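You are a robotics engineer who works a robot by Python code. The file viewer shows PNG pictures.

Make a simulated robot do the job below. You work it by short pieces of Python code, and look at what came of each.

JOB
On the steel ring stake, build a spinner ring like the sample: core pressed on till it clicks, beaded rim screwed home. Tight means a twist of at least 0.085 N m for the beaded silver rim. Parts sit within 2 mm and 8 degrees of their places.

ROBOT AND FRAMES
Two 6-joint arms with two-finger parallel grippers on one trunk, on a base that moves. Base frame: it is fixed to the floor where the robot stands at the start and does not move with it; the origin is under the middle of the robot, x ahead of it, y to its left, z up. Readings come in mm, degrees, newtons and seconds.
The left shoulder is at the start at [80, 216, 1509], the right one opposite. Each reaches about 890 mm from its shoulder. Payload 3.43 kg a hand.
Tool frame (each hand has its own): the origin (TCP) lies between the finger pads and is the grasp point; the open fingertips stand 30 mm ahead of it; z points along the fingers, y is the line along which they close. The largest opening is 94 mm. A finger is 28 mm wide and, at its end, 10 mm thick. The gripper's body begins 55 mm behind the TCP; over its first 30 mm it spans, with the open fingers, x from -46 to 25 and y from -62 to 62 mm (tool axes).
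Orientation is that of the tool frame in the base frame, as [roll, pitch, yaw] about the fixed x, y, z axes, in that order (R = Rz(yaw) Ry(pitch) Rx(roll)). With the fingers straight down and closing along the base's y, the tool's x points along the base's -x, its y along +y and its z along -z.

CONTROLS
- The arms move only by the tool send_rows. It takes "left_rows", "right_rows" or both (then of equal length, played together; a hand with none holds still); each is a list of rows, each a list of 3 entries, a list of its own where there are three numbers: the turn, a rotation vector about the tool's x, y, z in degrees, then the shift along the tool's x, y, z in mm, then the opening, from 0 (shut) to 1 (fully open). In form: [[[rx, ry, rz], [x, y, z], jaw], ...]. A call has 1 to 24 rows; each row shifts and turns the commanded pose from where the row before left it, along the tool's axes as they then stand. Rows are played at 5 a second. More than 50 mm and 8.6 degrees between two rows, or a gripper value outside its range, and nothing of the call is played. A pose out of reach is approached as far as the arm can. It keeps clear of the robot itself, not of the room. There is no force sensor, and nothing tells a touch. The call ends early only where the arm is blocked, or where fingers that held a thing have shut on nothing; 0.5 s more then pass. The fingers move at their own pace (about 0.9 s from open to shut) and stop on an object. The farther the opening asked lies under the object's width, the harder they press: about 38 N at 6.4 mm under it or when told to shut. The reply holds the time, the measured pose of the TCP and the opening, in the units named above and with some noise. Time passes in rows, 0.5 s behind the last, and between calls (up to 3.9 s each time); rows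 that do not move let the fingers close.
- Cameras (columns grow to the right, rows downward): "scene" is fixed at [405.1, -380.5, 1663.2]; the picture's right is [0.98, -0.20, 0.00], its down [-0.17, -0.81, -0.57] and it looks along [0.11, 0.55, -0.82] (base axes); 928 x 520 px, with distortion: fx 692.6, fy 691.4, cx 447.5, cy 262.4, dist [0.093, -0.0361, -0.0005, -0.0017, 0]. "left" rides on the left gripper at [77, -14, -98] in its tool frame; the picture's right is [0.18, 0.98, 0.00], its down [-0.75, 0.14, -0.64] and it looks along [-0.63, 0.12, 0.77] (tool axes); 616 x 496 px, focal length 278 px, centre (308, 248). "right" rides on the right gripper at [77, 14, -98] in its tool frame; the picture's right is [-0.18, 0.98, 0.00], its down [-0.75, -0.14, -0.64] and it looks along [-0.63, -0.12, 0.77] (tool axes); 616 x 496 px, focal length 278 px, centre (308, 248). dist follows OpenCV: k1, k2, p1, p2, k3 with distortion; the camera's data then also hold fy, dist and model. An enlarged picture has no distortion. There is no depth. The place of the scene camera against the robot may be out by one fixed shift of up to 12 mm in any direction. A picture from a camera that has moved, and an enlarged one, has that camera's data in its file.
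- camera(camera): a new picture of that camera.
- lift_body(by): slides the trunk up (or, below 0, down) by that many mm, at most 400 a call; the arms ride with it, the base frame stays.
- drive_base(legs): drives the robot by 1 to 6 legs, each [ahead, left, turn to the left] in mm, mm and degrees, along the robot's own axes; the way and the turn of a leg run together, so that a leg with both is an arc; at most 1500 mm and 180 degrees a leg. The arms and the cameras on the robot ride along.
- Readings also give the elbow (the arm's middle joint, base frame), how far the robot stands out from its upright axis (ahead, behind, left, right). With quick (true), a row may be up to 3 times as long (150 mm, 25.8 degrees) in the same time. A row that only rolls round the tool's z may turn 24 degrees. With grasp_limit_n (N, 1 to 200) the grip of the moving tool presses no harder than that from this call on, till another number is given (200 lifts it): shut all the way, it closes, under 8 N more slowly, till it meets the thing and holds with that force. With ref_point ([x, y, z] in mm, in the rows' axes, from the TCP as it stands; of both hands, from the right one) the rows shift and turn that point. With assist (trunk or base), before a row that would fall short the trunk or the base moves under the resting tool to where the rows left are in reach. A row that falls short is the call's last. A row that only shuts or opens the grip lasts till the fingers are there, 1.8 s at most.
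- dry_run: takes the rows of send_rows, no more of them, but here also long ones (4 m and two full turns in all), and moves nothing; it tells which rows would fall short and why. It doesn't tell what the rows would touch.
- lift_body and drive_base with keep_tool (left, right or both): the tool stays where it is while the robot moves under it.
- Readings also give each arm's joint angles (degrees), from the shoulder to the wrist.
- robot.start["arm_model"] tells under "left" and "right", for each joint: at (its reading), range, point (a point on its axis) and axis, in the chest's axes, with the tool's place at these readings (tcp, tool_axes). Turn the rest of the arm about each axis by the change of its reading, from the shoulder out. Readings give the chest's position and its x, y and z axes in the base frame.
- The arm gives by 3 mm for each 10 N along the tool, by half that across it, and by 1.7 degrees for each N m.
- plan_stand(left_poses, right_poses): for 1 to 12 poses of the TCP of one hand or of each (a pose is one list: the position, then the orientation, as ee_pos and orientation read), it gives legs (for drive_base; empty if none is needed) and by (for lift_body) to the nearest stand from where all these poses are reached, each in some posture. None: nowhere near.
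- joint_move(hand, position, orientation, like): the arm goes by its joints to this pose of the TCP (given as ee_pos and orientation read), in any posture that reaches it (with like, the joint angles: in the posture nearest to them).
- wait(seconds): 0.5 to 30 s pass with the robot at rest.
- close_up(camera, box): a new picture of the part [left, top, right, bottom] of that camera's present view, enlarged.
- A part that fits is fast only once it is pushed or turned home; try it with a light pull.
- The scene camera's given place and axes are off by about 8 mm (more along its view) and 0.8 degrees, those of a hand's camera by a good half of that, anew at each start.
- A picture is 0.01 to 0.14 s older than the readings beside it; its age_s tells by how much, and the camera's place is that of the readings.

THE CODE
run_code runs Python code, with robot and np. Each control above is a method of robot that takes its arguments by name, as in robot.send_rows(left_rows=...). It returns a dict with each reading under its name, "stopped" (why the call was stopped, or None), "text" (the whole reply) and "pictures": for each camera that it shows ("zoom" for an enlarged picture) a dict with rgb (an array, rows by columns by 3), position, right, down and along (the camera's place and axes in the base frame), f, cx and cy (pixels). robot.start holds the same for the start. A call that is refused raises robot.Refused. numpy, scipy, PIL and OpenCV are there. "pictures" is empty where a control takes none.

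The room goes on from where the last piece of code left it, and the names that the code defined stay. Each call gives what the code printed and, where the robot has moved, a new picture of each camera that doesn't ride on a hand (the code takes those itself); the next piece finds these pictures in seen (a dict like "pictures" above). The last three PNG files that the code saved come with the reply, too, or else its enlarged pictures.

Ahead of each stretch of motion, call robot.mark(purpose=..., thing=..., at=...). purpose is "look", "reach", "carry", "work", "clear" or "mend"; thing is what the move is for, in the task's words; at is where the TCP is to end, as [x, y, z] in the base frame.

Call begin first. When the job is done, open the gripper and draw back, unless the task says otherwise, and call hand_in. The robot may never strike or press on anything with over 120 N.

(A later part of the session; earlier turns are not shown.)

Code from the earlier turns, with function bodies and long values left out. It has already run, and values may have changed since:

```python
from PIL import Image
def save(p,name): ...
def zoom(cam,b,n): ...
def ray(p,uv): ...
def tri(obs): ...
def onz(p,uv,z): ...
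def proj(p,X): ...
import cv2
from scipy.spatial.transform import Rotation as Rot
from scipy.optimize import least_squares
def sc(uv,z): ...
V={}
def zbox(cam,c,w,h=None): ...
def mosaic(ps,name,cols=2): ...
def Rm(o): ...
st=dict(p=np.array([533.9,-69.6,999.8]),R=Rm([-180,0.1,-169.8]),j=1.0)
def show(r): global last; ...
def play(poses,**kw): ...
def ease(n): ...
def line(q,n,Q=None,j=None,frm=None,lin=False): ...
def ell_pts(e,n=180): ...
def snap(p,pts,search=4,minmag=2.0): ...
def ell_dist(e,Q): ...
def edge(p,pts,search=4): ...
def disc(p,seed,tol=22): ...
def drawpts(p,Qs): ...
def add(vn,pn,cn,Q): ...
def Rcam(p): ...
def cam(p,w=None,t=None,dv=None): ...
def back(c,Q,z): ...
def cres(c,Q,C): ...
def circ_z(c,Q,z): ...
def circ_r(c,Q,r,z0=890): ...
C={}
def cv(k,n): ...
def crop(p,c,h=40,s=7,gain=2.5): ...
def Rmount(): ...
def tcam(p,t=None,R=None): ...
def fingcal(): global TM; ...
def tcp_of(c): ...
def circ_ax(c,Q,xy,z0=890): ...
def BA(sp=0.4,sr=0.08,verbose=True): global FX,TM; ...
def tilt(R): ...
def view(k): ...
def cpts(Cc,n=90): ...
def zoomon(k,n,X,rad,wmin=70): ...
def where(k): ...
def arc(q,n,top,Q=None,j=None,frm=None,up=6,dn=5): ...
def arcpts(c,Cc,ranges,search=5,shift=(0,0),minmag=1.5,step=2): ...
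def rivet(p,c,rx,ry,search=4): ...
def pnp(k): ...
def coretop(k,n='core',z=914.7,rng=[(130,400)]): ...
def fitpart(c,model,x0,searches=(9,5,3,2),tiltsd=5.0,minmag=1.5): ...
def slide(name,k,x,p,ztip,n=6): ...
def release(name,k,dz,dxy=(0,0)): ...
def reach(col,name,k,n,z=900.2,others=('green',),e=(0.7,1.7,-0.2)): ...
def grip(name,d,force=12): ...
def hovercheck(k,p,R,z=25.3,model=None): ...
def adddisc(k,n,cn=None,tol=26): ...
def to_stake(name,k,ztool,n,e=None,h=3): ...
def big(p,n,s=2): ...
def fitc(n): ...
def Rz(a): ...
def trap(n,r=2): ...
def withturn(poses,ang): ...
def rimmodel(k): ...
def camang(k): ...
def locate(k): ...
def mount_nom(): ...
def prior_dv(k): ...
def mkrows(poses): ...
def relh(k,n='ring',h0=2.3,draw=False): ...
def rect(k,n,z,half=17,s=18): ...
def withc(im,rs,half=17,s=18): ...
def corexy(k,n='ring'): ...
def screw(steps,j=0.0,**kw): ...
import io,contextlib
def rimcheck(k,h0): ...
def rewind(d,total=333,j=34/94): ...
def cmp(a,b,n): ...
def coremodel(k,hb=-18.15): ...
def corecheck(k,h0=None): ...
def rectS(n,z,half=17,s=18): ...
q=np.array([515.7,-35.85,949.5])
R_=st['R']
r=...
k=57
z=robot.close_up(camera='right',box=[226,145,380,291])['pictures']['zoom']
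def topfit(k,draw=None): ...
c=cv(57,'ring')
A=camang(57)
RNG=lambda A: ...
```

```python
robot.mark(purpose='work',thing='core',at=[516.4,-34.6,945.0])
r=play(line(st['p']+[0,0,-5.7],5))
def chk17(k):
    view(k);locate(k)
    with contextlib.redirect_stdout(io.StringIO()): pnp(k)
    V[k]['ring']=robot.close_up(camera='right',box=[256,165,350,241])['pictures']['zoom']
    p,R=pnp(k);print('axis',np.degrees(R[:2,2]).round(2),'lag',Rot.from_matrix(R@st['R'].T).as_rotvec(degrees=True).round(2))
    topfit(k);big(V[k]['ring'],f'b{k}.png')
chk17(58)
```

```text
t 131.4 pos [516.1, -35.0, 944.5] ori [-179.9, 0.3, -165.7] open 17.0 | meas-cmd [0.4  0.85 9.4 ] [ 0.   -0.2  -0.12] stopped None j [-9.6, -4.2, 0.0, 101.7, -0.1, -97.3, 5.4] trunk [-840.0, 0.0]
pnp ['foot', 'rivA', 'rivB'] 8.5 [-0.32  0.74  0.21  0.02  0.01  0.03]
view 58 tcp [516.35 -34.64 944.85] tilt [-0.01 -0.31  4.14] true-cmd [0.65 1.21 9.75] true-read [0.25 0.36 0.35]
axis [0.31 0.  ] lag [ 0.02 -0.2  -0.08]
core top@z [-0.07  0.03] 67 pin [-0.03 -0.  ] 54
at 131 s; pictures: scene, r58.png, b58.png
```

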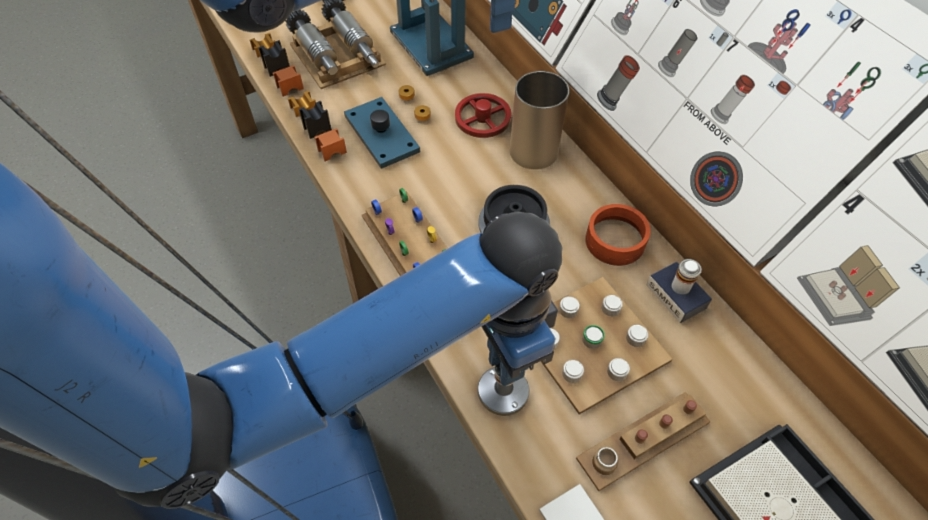

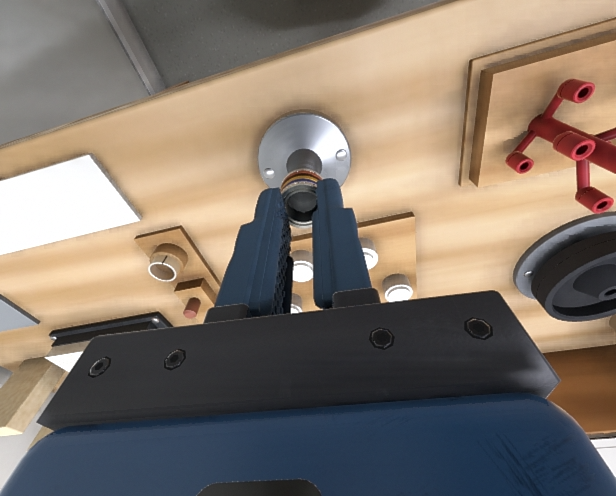

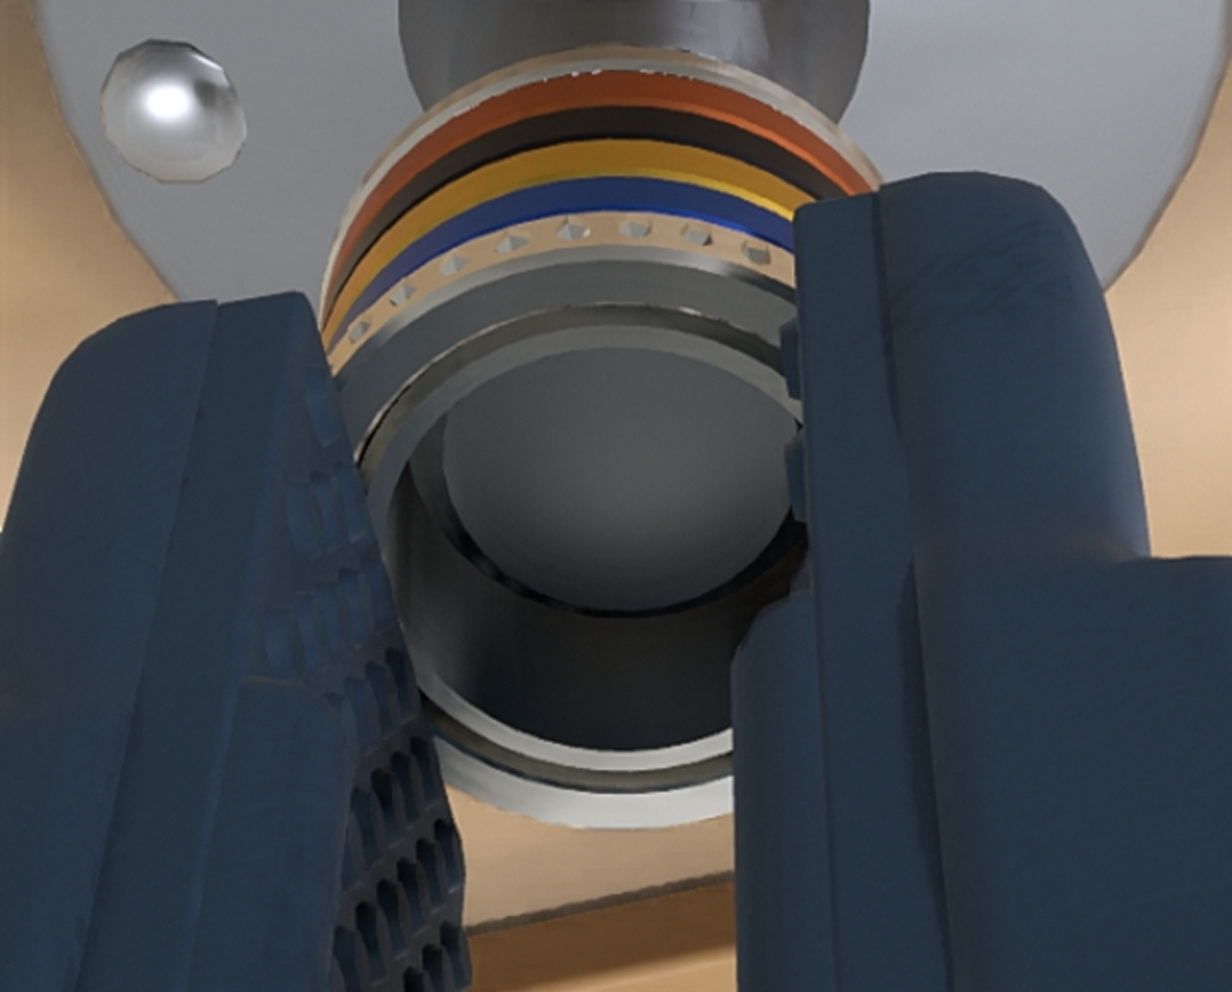

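```python
robot.mark(purpose='reach',thing='beaded rim',at=[517.0,-34.7,941.7])
ps=line([515.9,-35.85,948.0],6)
ps[-1]=(ps[-1][0],ps[-1][1],33/94)
ps.append(ps[-1])
r=play(ps)
corecheck(59,h0=0.3)
```

```text
t 133.3 pos [516.6, -34.5, 946.5] ori [179.9, 0.0, -165.7] open 33.3 | meas-cmd [ 0.7   1.35 -1.5 ] [ 0.12  0.14 -0.12] stopped None j [-9.6, -4.3, 0.0, 102.4, 0.0, -98.1, 5.4] trunk [-840.0, 0.0]
pnp ['foot', 'rivA', 'rivB', 'stake'] 7.2 [ 0.2  -0.07  0.2  -0.03  0.    0.02]
view 59 tcp [516.91 -34.68 947.07] tilt [0.01 0.04 4.13] true-cmd [ 1.01  1.17 -0.93] true-read [ 0.31 -0.18  0.57]
axis [-0.04  0.  ] lag [ 0.03  0.15 -0.09]
CORE free [ 0.11  0.06 -0.06] 0.012 143 top@z [0.08 0.06] flange@z [0.06 0.08] in tool [-0.22  0.   32.7 ]
59 core xy off [0.08 0.05] rim over core [0.33 0.26 0.25 0.17] 0.25
at 133 s; pictures: scene, r59.png, b59.png
```

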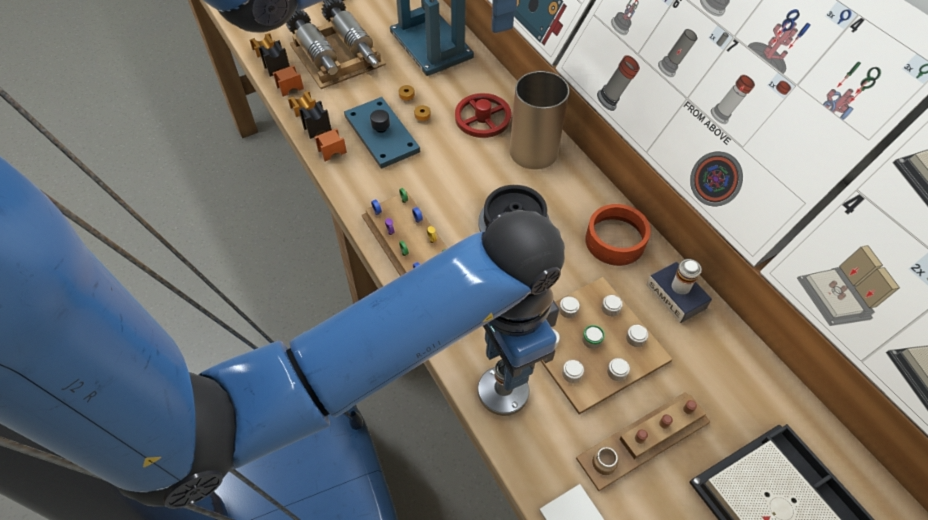

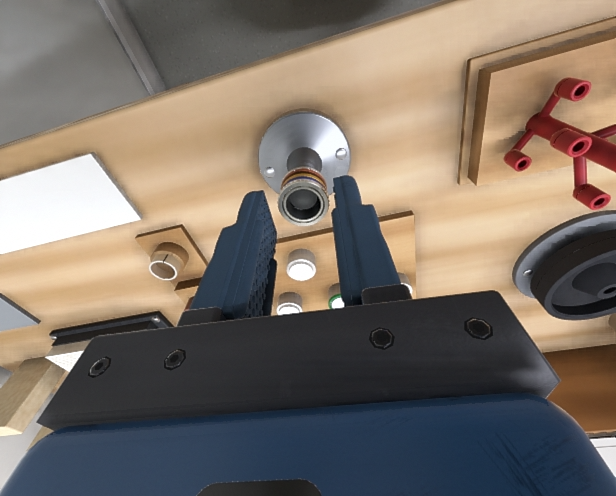

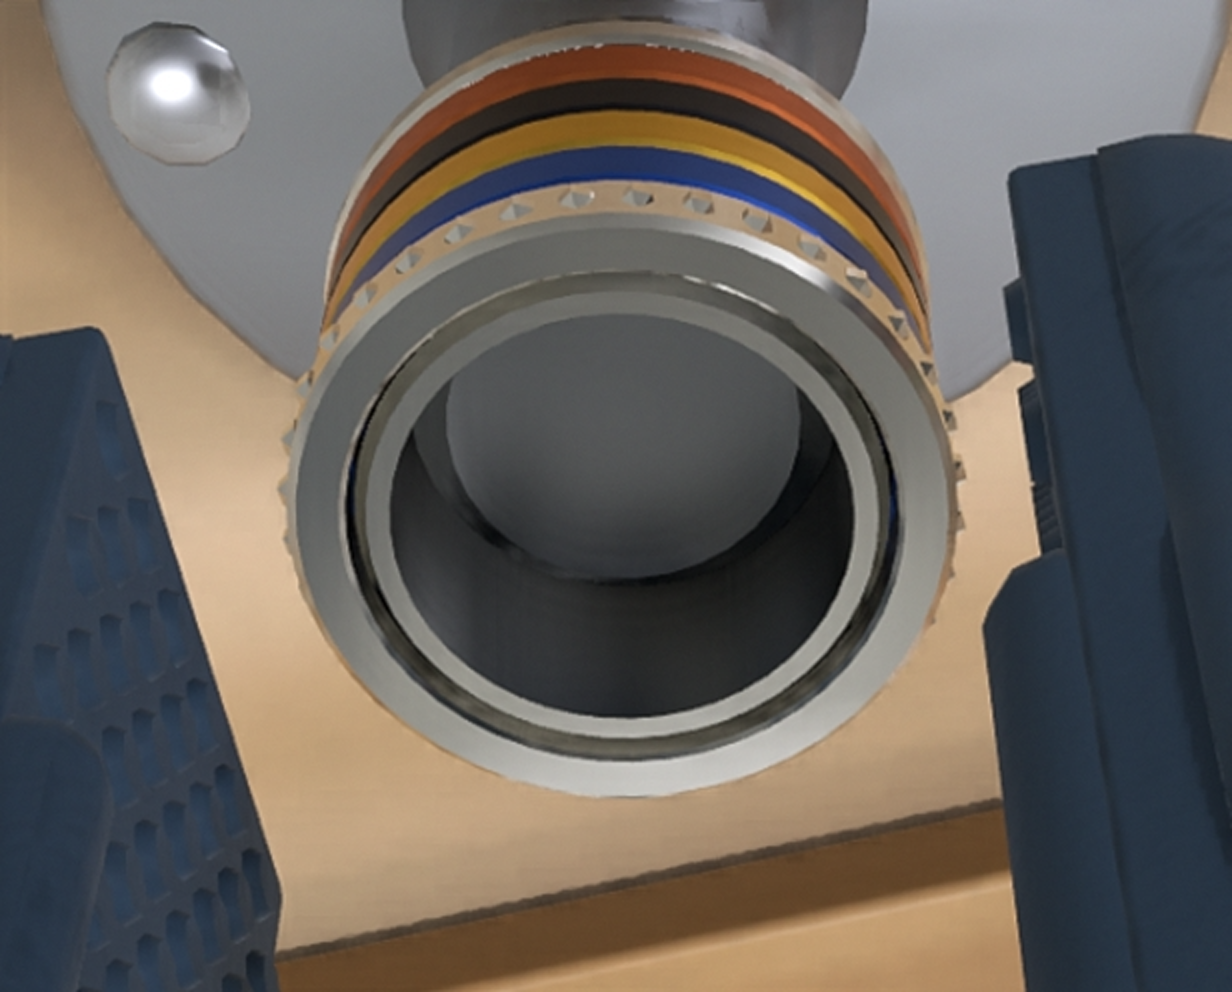

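```python
for k in sorted([k for k in V if isinstance(k,int)]):
    if 'ring' in V[k] and k>=30:
        try:
            print(k,end=' ');topfit(k)
        except Exception as e: print('err',e)
```

```text
30 core top@z [-0.37 -0.1 ] 67 pin [-0.01 -0.02] 56
31 core top@z [-0.55 -0.1 ] 67 pin [-0.   -0.03] 56
32 core top@z [0.37 0.39] 47 pin [-0.13 -0.07] 14
33 core top@z [ 0.04 -0.09] 64 pin [-0.01 -0.01] 56
34 core top@z [ 0.17 -0.49] 35 pin [-0.01 -0.02] 56
35 core top@z [-0.41 -0.09] 22 pin [-0.16 -0.08] 24
36 core top@z [ 0.04 -0.04] 67 pin [-0.01 -0.03] 56
37 core top@z [ 0.43 -0.12] 29 pin [-0.01 -0.01] 56
38 core top@z [ 0.41 -0.04] 35 pin [-0.01 -0.02] 56
39 core top@z [0.34 0.  ] 66 pin [-0.02 -0.03] 56
40 core top@z [0.36 0.04] 67 pin [-0.01 -0.01] 56
41 core top@z [0.36 0.04] 67 pin [-0.01 -0.01] 56
42 core top@z [0.29 0.14] 67 pin [-0.01 -0.01] 56
43 core top@z [0.39 0.12] 63 pin [-0.01 -0.02] 56
44 core top@z [-0.41  0.46] 67 pin [-0.01  0.02] 52
45 core top@z [-0.12  0.32] 67 pin [ 0.01 -0.  ] 56
46 core top@z [-0.55  0.06] 67 pin [ 0.01 -0.02] 56
47 core top@z [-0.55 -0.12] 19 pin [-0.01  0.01] 56
48 core top@z [0.36 0.04] 67 pin [0.01 0.03] 56
49 core top@z [0.36 0.05] 67 pin [0.01 0.02] 56
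50 core top@z [0.35 0.01] 67 pin [-0.   -0.01] 56
51 core top@z [ 0.01 -0.01] 67 pin [ 0. -0.] 56
52 core top@z [0.03 0.  ] 67 pin [-0. -0.] 56
53 core top@z [0.13 0.05] 67 pin [0.02 0.01] 56
54 core top@z [0.31 0.34] 67 pin [-0.01 -0.01] 56
55 core top@z [ 0.07 -0.14] 41 pin [-0.    0.01] 56
56 core top@z [-0.45 -0.01] 38 pin [-0.01  0.01] 53
57 core top@z [0.01 0.11] 67 pin [0.   0.07] 48
58 core top@z [-0.07  0.03] 67 pin [-0.03 -0.  ] 54
59 core top@z [0.08 0.06] 67 pin [-0. -0.] 49
at 133 s; pictures: none, as the robot has not moved
```

```python
def avgpic(box,n=6,cam='right'):
    zs=[robot.close_up(camera=cam,box=box)['pictures']['zoom'] for _ in range(n)]
    z=dict(zs[0]);z['rgb']=np.clip(np.mean([q['rgb'].astype(float) for q in zs],0)+.5,0,255).astype(np.uint8);return z
print(C['stake'],C['coreS'])
V[59]['avg']=avgpic([256,165,350,241],4)
def fine(k,n='ring',draw=None):
    c=cv(k,n);A=camang(k);g=C['coreS'].copy()
    for sr in (9,4,2):
        Q=arcpts(c,g,[(A-130,A+130)] if sr>5 else [(A-230,A+55)],sr);g[:2]=least_squares(lambda a:cres(c,Q,[a[0],a[1],g[2],g[3]]),g[:2],loss='cauchy',f_scale=.05).x
    s0=C['stake'].copy()
    Qs=arcpts(c,s0,[(A-100,A+100)],3);s=least_squares(lambda a:cres(c,Qs,[a[0],a[1],s0[2],a[2]]),s0[[0,1,3]],loss='cauchy',f_scale=.03)
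    gg=least_squares(lambda a:cres(c,Q,[a[0],a[1],g[2],a[2]]),g[[0,1,3]],loss='cauchy',f_scale=.03).x
    print(k,'A',round(A%360),'core-pin',(gg[:2]-s.x[:2]).round(3),'r',gg[2].round(3),s.x[2].round(3),len(Q),len(Qs),s.fun.std().round(3))
    if draw:
        im=drawpts(c,[Q,Qs]); im=np.array(im);Image.fromarray(cv2.resize(im,None,fx=2,fy=2)).save(draw)
fine(59,'avg','t59.png');fine(59)
for k in sorted([k for k in V if isinstance(k,int)]):
    if 'ring' in V[k] and k>=8:
        try: fine(k)
        except Exception as e: print(k,'err')
```

```text
[516.99007523 -34.67447623 906.57492888   7.39021537] [516.99007523 -34.67447623 914.42492888   9.34107455]
59 A 4 core-pin [0.098 0.065] r 9.338 7.402 143 94 0.02
59 A 4 core-pin [0.094 0.065] r 9.338 7.401 143 94 0.022
numpy/_core/_methods.py:222: RuntimeWarning: Degrees of freedom <= 0 for slice
  ret = _var(a, axis=axis, dtype=dtype, out=out, ddof=ddof,
numpy/_core/_methods.py:180: RuntimeWarning: invalid value encountered in divide
  arrmean = um.true_divide(arrmean, div, out=arrmean,
numpy/_core/_methods.py:214: RuntimeWarning: invalid value encountered in scalar divide
  ret = ret.dtype.type(ret / rcount)
8 A 360 core-pin [0. 0.] r 9.341 7.39 0 0 nan
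9 A 360 core-pin [ 0.04  -0.015] r 9.311 7.397 98 101 0.014
10 A 360 core-pin [0.028 0.013] r 9.338 7.405 143 98 0.019
11 A 360 core-pin [0.027 0.007] r 9.326 7.385 143 95 0.013
12 A 360 core-pin [0. 0.] r 9.341 7.39 0 0 nan
13 A 360 core-pin [ 0.03  -0.022] r 9.314 7.393 99 101 0.015
14 A 360 core-pin [0.013 0.014] r 9.319 7.389 143 94 0.019
15 A 360 core-pin [0.023 0.004] r 9.318 7.381 143 99 0.017
16 A 360 core-pin [0. 0.] r 9.341 7.39 0 0 nan
17 A 360 core-pin [ 0.011 -0.   ] r 9.315 7.386 102 97 0.019
18 A 360 core-pin [ 0.005 -0.004] r 9.319 7.388 143 98 0.017
19 A 360 core-pin [0.016 0.013] r 9.329 7.378 143 99 0.017
20 A 360 core-pin [0. 0.] r 9.341 7.39 0 0 nan
21 A 360 core-pin [ 0.024 -0.016] r 9.311 7.391 103 101 0.016
22 A 360 core-pin [0.002 0.02 ] r 9.325 7.392 143 99 0.014
23 A 360 core-pin [0.014 0.004] r 9.34 7.385 143 99 0.014
24 A 84 core-pin [0. 0.] r 9.341 7.39 0 0 nan
25 A 84 core-pin [0. 0.] r 9.341 7.39 0 0 nan
26 A 175 core-pin [-0.024 -0.011] r 9.34 7.394 117 98 0.02
27 A 175 core-pin [-0.012 -0.002] r 9.354 7.401 138 101 0.013
28 A 357 core-pin [-0.536 -0.135] r 9.336 7.399 143 101 0.026
29 A 202 core-pin [-0.401 -0.052] r 9.313 7.374 142 99 0.016
30 A 175 core-pin [-0.35  -0.079] r 9.34 7.386 143 99 0.014
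31 A 202 core-pin [-0.548 -0.082] r 9.383 7.383 142 99 0.02
32 A 175 core-pin [0.661 0.451] r 9.303 7.218 91 44 0.042
33 A 175 core-pin [ 0.063 -0.069] r 9.319 7.385 140 101 0.014
34 A 175 core-pin [0.181 0.332] r 9.38 7.389 37 96 0.022
35 A 175 core-pin [ 0.789 -0.238] r 9.237 7.395 34 52 0.031
36 A 176 core-pin [0.06  0.007] r 9.329 7.387 142 101 0.015
37 A 175 core-pin [-0.594 -0.207] r 9.413 7.376 143 98 0.014
38 A 175 core-pin [-0.688  0.061] r 9.424 7.393 141 98 0.016
39 A 175 core-pin [0.361 0.034] r 9.333 7.388 142 101 0.016
40 A 175 core-pin [0.372 0.05 ] r 9.331 7.389 143 101 0.015
41 A 175 core-pin [0.377 0.067] r 9.332 7.391 143 101 0.015
42 A 357 core-pin [0.289 0.149] r 9.313 7.39 143 98 0.015
43 A 175 core-pin [0.387 0.147] r 9.341 7.394 139 101 0.016
44 A 356 core-pin [-0.39   0.434] r 9.347 7.393 143 98 0.019
45 A 202 core-pin [-0.126  0.318] r 9.34 7.395 143 99 0.014
46 A 202 core-pin [-0.634  0.038] r 9.428 7.396 142 98 0.019
47 A 342 core-pin [ 1.53  -0.627] r 9.506 7.402 99 93 0.023
48 A 342 core-pin [0.333 0.017] r 9.309 7.381 143 100 0.015
49 A 342 core-pin [0.323 0.023] r 9.308 7.381 143 100 0.015
50 A 342 core-pin [0.317 0.027] r 9.306 7.379 143 99 0.013
51 A 342 core-pin [ 0.013 -0.014] r 9.339 7.396 143 101 0.014
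52 A 342 core-pin [ 0.021 -0.011] r 9.323 7.386 143 101 0.014
53 A 307 core-pin [0.111 0.034] r 9.332 7.396 143 100 0.013
54 A 249 core-pin [0.323 0.356] r 9.332 7.387 143 101 0.013
55 A 4 core-pin [ 1.163 -0.165] r 9.42 7.397 133 96 0.022
56 A 4 core-pin [0.643 0.054] r 9.429 7.394 142 99 0.024
57 A 4 core-pin [0.006 0.035] r 9.337 7.385 122 88 0.023
58 A 4 core-pin [-0.06   0.034] r 9.321 7.388 118 89 0.022
59 A 4 core-pin [0.094 0.065] r 9.338 7.401 143 94 0.022
at 133 s; pictures: t59.png
```

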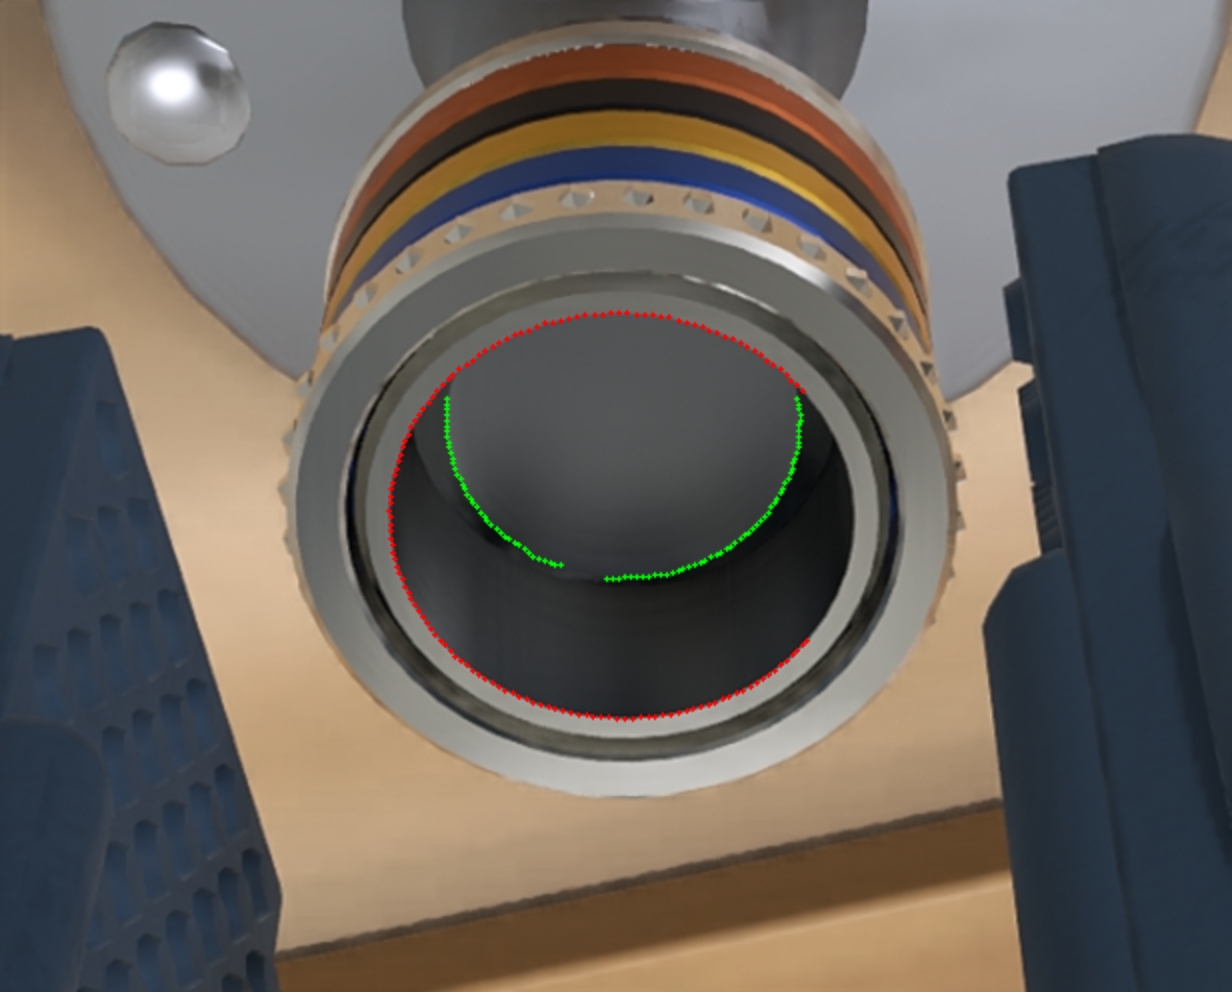

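```python
r=play(line([515.9,-35.85,941.7],4))
corecheck(60,h0=0.3);fine(60)
```

```text
t 134.4 pos [516.0, -34.2, 941.8] ori [-180.0, 0.0, -165.6] open 33.3 | meas-cmd [0.1  1.65 0.1 ] [ 0.02  0.11 -0.02] stopped None j [-9.6, -4.3, 0.0, 101.4, 0.0, -97.1, 5.4] trunk [-840.0, 0.0]
pnp ['foot', 'rivA', 'rivB', 'stake'] 10.2 [ 0.21 -0.35  0.67 -0.02  0.01 -0.01]
view 60 tcp [516.94 -34.61 941.73] tilt [-0.02  0.04  4.17] true-cmd [1.04 1.24 0.03] true-read [ 0.94 -0.41 -0.07]
axis [-0.04 -0.02] lag [ 0.01  0.15 -0.04]
CORE free [ 0.09  0.07 -0.03] 0.01 143 top@z [0.07 0.07] flange@z [0.05 0.09] in tool [-0.16 -0.03 27.33]
60 core xy off [0.07 0.06] rim over core [0.31 0.27 0.23 0.15] 0.24
60 A 4 core-pin [0.098 0.063] r 9.34 7.404 143 99 0.018
at 134 s; pictures: scene, r60.png, b60.png
```

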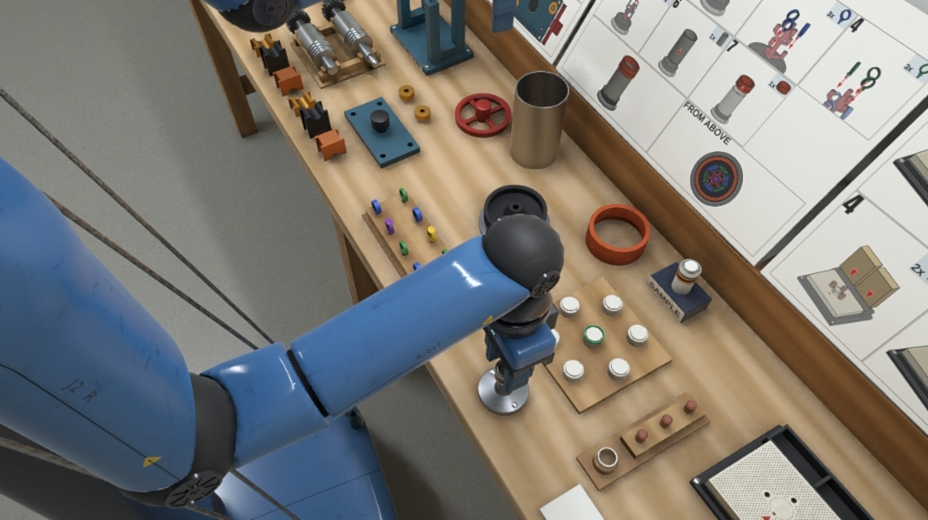

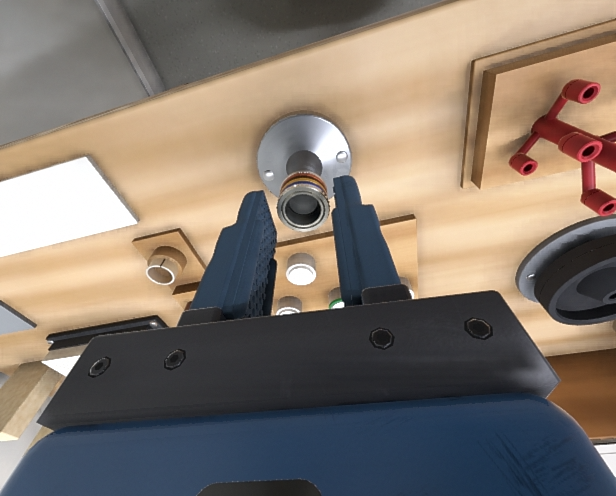

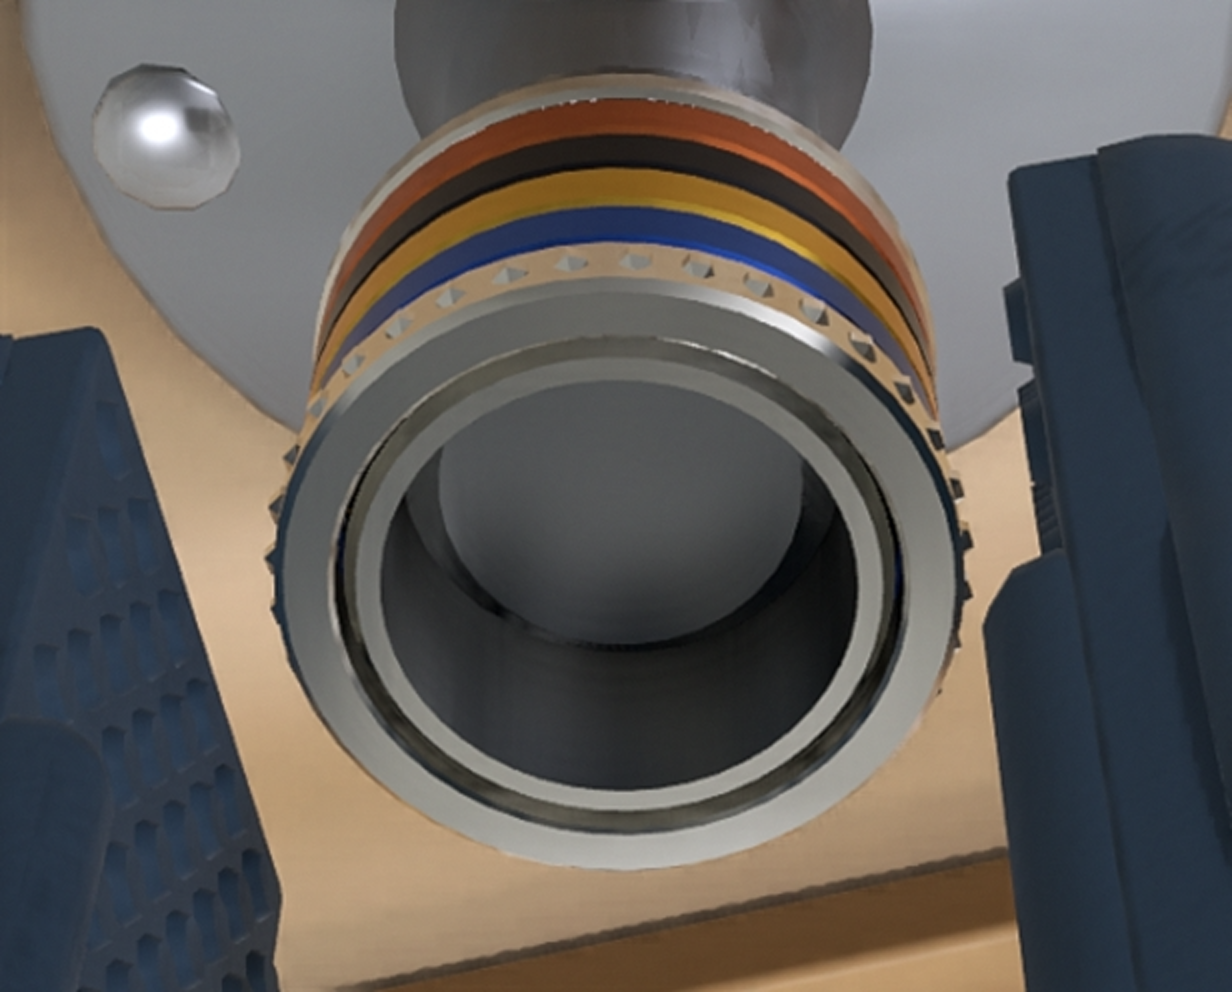

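```python
r=screw([0],j=0.0,grasp_limit_n=6)
corecheck(61,h0=0.3);fine(61)
```

```text
t 135.3 pos [516.4, -33.9, 941.3] ori [-180.0, 0.0, -165.6] open 26.2 | meas-cmd [ 0.5   1.95 -0.4 ] [ 0.02  0.11 -0.02] stopped None j [-9.7, -4.3, 0.0, 101.3, -0.1, -97.0, 5.5] trunk [-840.0, 0.0]
pnp ['foot', 'rivA', 'rivB', 'stake'] 8.6 [ 0.19 -0.25 -0.2  -0.   -0.01 -0.01]
view 61 tcp [517.27 -34.41 941.05] tilt [-0.03  0.01  4.19] true-cmd [ 1.37  1.44 -0.65] true-read [ 0.87 -0.51 -0.25]
axis [-0.01 -0.03] lag [-0.01  0.12 -0.02]
CORE free [0.07 0.06 0.01] 0.01 143 top@z [0.08 0.06] flange@z [0.06 0.09] in tool [ 0.25 -0.13 26.61]
61 core xy off [0.08 0.06] rim over core [0.28 0.26 0.25 0.13] 0.23
61 A 4 core-pin [0.09  0.062] r 9.342 7.403 143 100 0.014
at 135 s; pictures: scene, r61.png, b61.png
```

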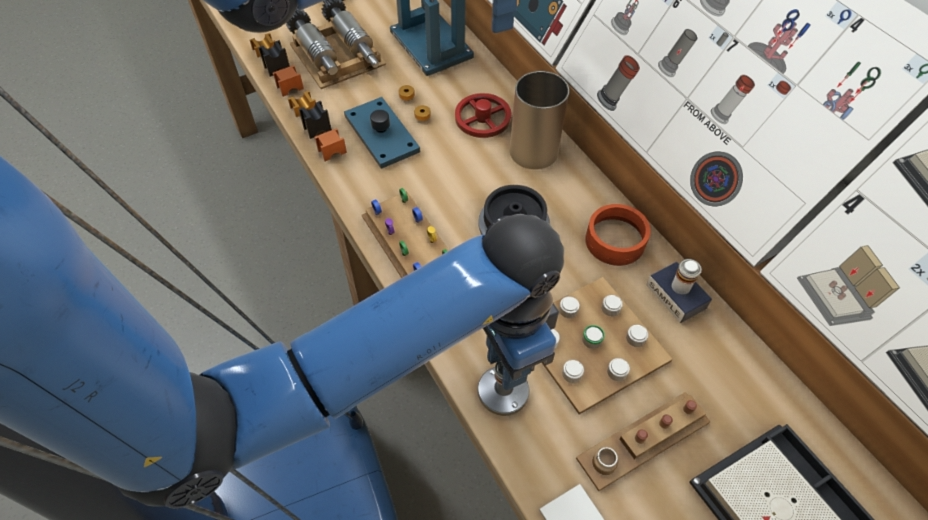

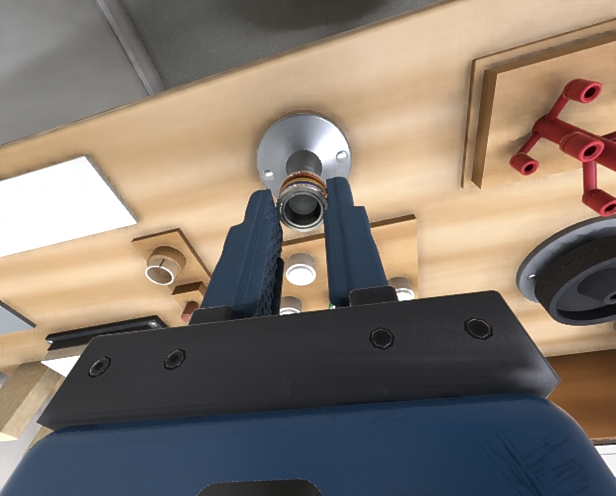

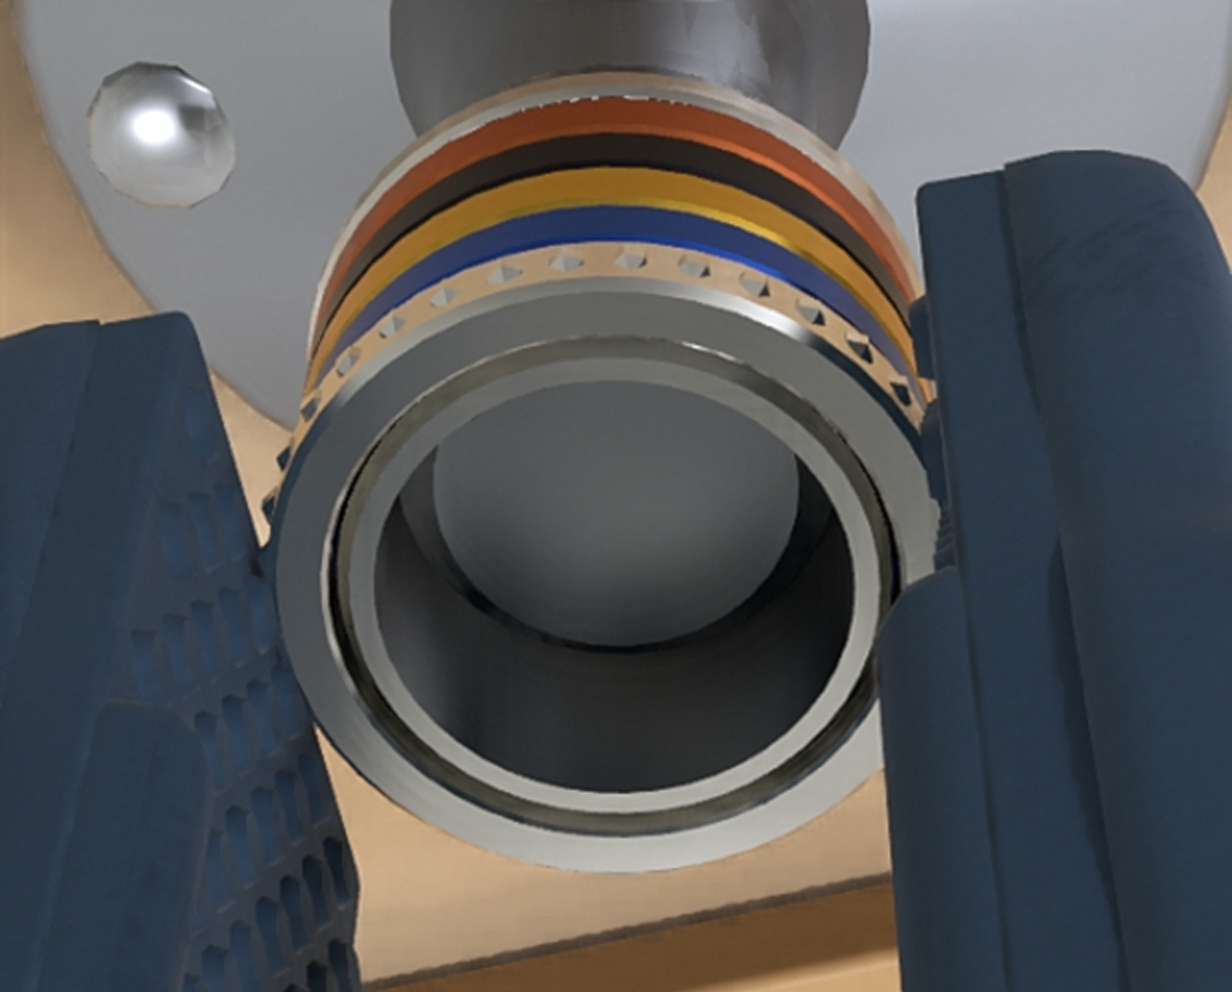

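```python
robot.mark(purpose='work',thing='beaded rim',at=[517.0,-34.7,941.0])
r=screw([(4,(-0.1,-0.05,-0.1)),(4,(-0.1,-0.05,-0.1))],j=0.0)
corecheck(62,h0=0.3);fine(62)
cmp(V[61]['ring'],V[62]['ring'],'c62.png')
```

```text
t 136.2 pos [515.9, -34.1, 941.3] ori [-179.7, 0.1, -173.3] open 26.3 | meas-cmd [ 0.2   1.85 -0.2 ] [-0.26 -0.02  0.28] stopped None j [-9.7, -4.4, 0.0, 101.3, -0.1, -96.9, 13.1] trunk [-840.0, 0.0]
pnp ['foot', 'rivA', 'rivB', 'stake'] 9.6 [ 0.13  0.3  -0.34  0.11 -0.01  0.01]
view 62 tcp [516.81 -34.44 940.95] tilt [-0.12 -0.15 -3.48] true-cmd [ 1.11  1.51 -0.55] true-read [ 0.91 -0.34 -0.35]
axis [ 0.15 -0.12] lag [-0.1  -0.04  0.31]
CORE free [ 0.13  0.1  -0.1 ] 0.012 143 top@z [0.07 0.11] flange@z [0.07 0.12] in tool [-0.23 -0.11 26.63]
62 core xy off [0.07 0.1 ] rim over core [0.32 0.25 0.21 0.18] 0.24
62 A 356 core-pin [0.075 0.08 ] r 9.333 7.396 143 99 0.017
at 136 s; pictures: scene, r62.png, b62.png, c62.png
```

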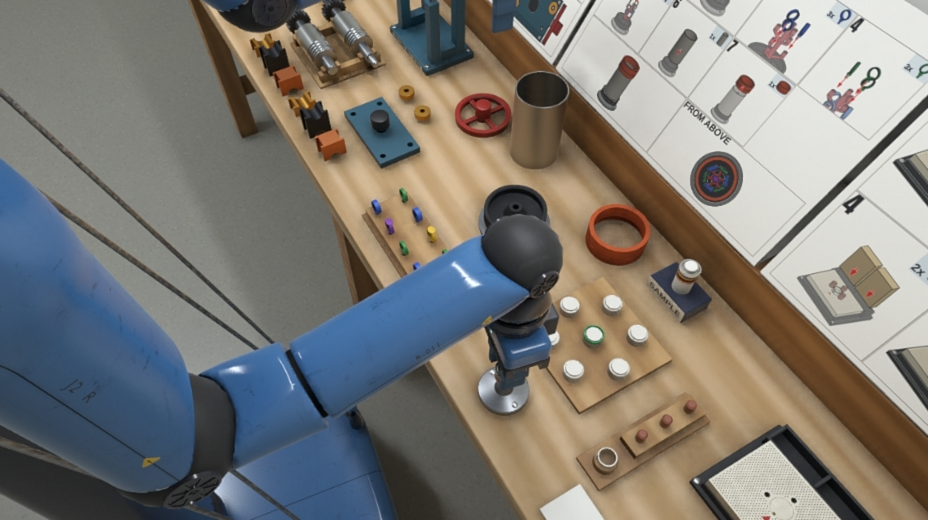

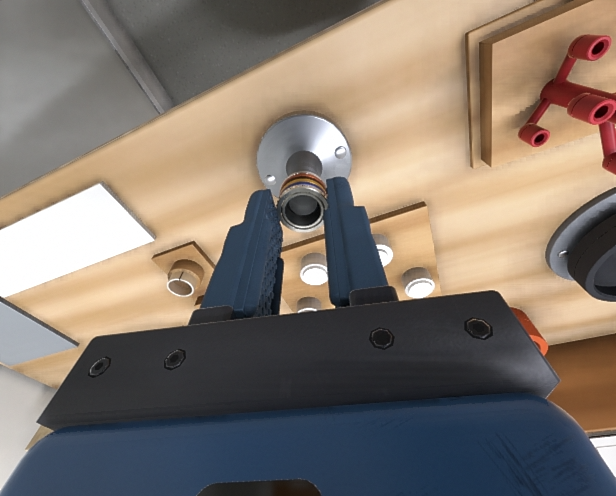

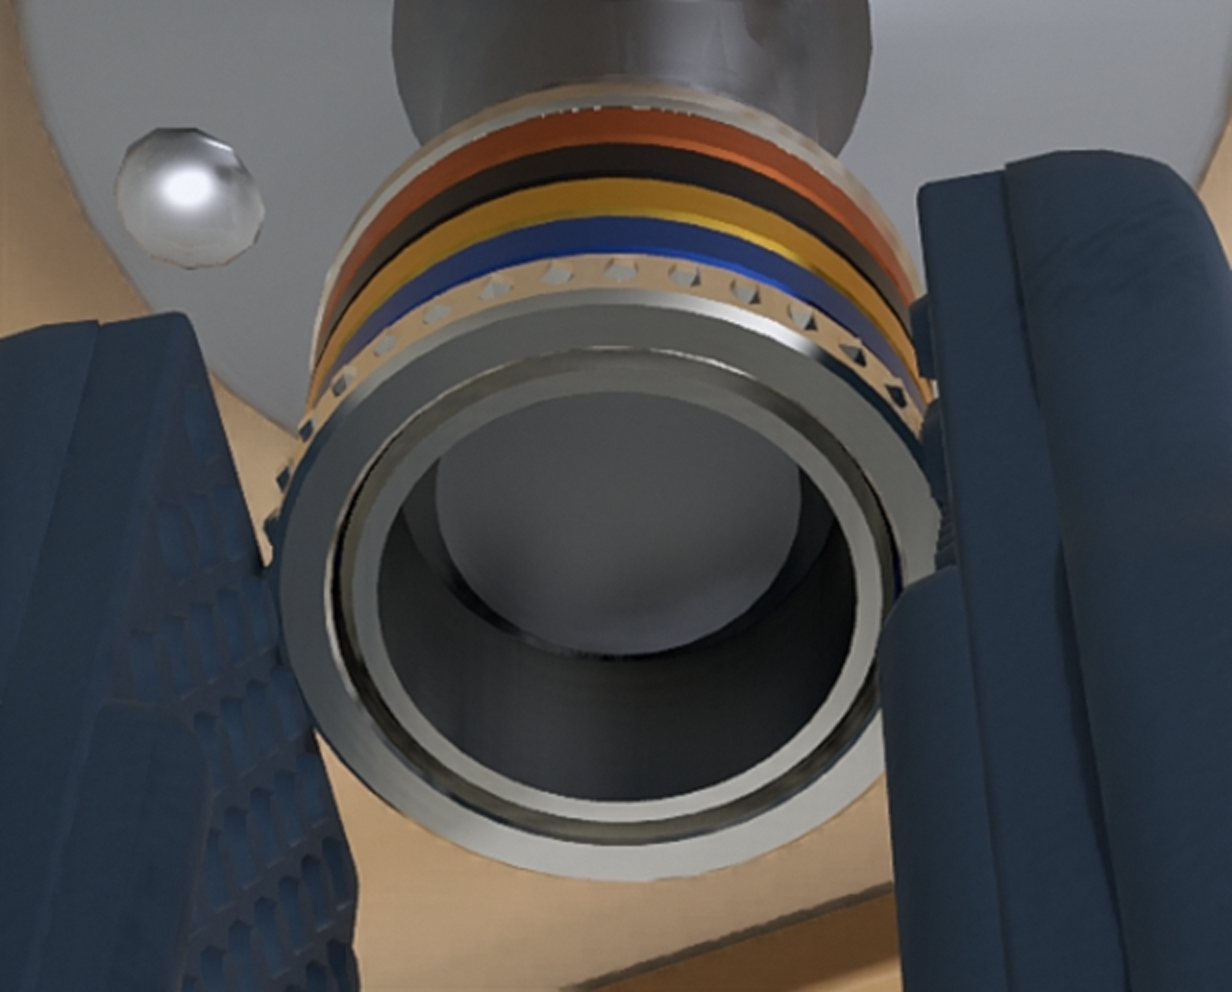

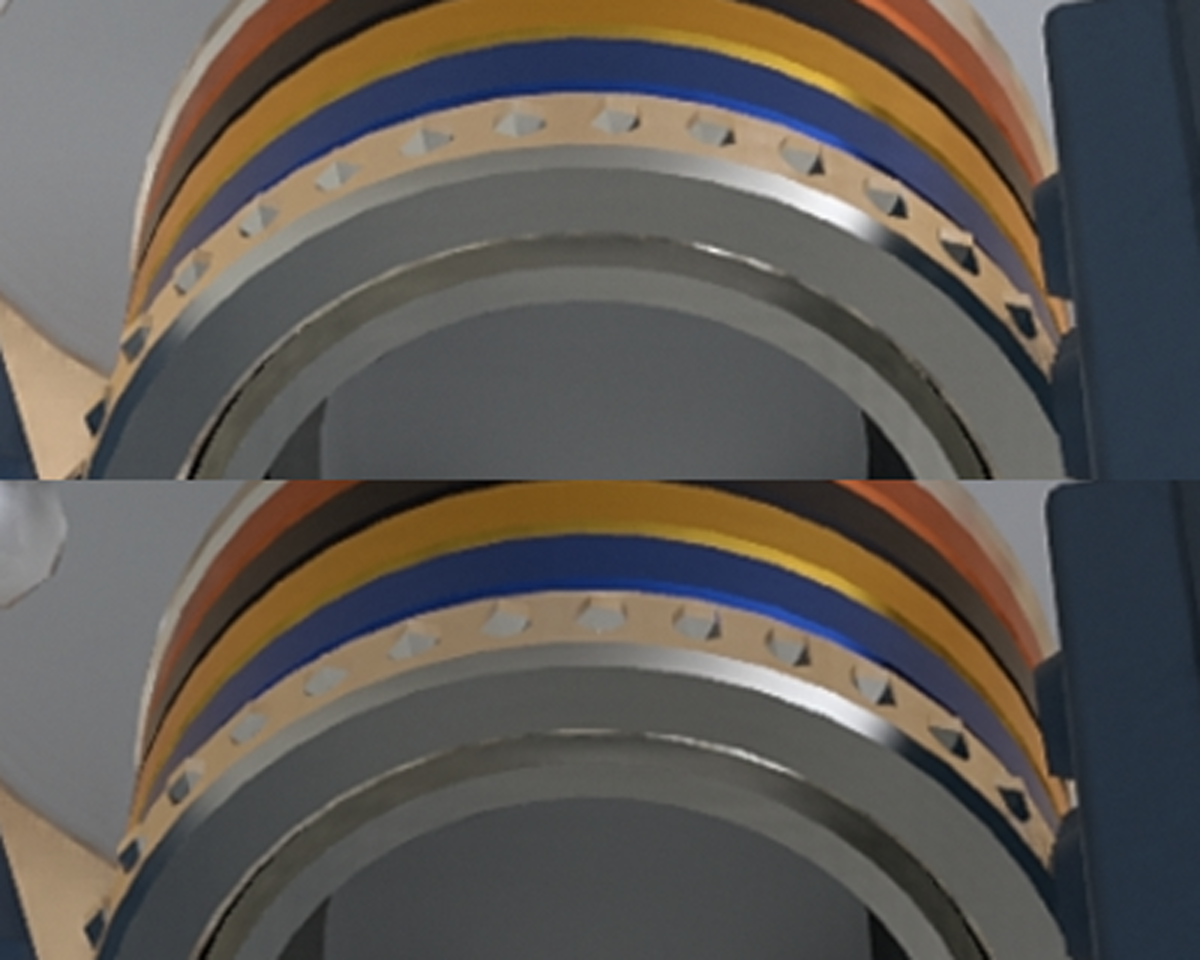

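```python
from scipy.ndimage import map_coordinates, gaussian_filter1d
def samp(pic,uv):
    return np.stack([map_coordinates(pic['rgb'][...,i].astype(float),[uv[...,1],uv[...,0]],order=3,mode='nearest') for i in range(3)],-1)
def corexy(k,n='ring'):
    c=cv(k,n);A=camang(k);g=C['coreS'].copy()
    for sr in (9,4,2):
        Q=arcpts(c,g,[(A-130,A+130)] if sr>5 else [(A-230,A+55)],sr);g[:2]=least_squares(lambda a:cres(c,Q,[a[0],a[1],g[2],g[3]]),g[:2],loss='cauchy',f_scale=.05).x
    return g
def unwrap(k,n='ring',t0=110,t1=250,r=13.5,z0=915,z1=893,ppd=8):
    c=cv(k,n);g=corexy(k,n)
    t=np.radians(np.arange(t0,t1,1/ppd));z=np.arange(z0,z1,-.06)
    T,Zz=np.meshgrid(t,z);X=np.stack([g[0]+r*np.cos(T),g[1]+r*np.sin(T),Zz],-1)
    uv=proj(c,X.reshape(-1,3)).reshape(*T.shape,2)
    return np.clip(samp(V[k][n],uv),0,255).astype(np.uint8)
Image.fromarray(np.vstack([unwrap(k) for k in (60,61,62)])).save('u.png')
def facets(k,n='ring',r0=9.335,dz=0,rng=(-230,55),w=.25):
    c=cv(k,n);g=corexy(k,n);A=camang(k)
    td=np.arange(A+rng[0],A+rng[1],.25);t=np.radians(td);rr=np.arange(r0-w,r0+w,.01)
    T,Rr=np.meshgrid(t,rr);X=np.stack([g[0]+Rr*np.cos(T),g[1]+Rr*np.sin(T),np.full_like(T,g[2]+dz)],-1)
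    I=samp(V[k][n],proj(c,X.reshape(-1,3)).reshape(*T.shape,2)).mean(-1)
    G=np.abs(gaussian_filter1d(I,3,axis=0,order=1))**3;e=(G*Rr).sum(0)/G.sum(0);wt=np.minimum(G.max(0)**(1/3),np.percentile(G.max(0)**(1/3),60))**2
    e=e-gaussian_filter1d(e,24);e=np.clip(e,-.03,.03)
    out={m:(wt*e*np.exp(-1j*m*t)).sum()/wt.sum()*2 for m in range(20,100)}
    return out
for k in (56,59,60,61,62):
    o=facets(k);b=sorted(o,key=lambda m:-abs(o[m]))[:4]
    print(k,[(m,round(abs(o[m]),4),round((-np.degrees(np.angle(o[m]))/m)%(360/m),2)) for m in b])
```

```text
56 [(48, np.float64(0.0072), np.float64(6.08)), (49, np.float64(0.0046), np.float64(5.6)), (47, np.float64(0.0034), np.float64(6.55)), (25, np.float64(0.0024), np.float64(7.01))]
59 [(48, np.float64(0.0077), np.float64(5.33)), (47, np.float64(0.0043), np.float64(5.96)), (49, np.float64(0.0042), np.float64(4.54)), (45, np.float64(0.0027), np.float64(3.7))]
60 [(48, np.float64(0.0075), np.float64(5.36)), (47, np.float64(0.0047), np.float64(5.74)), (49, np.float64(0.0041), np.float64(4.64)), (45, np.float64(0.0029), np.float64(3.8))]
61 [(48, np.float64(0.0073), np.float64(5.65)), (49, np.float64(0.0048), np.float64(5.35)), (47, np.float64(0.0045), np.float64(6.21)), (68, np.float64(0.003), np.float64(0.59))]
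62 [(48, np.float64(0.0058), np.float64(5.43)), (47, np.float64(0.0047), np.float64(6.36)), (49, np.float64(0.0032), np.float64(4.6)), (96, np.float64(0.0029), np.float64(1.66))]
at 136 s; pictures: u.png
```

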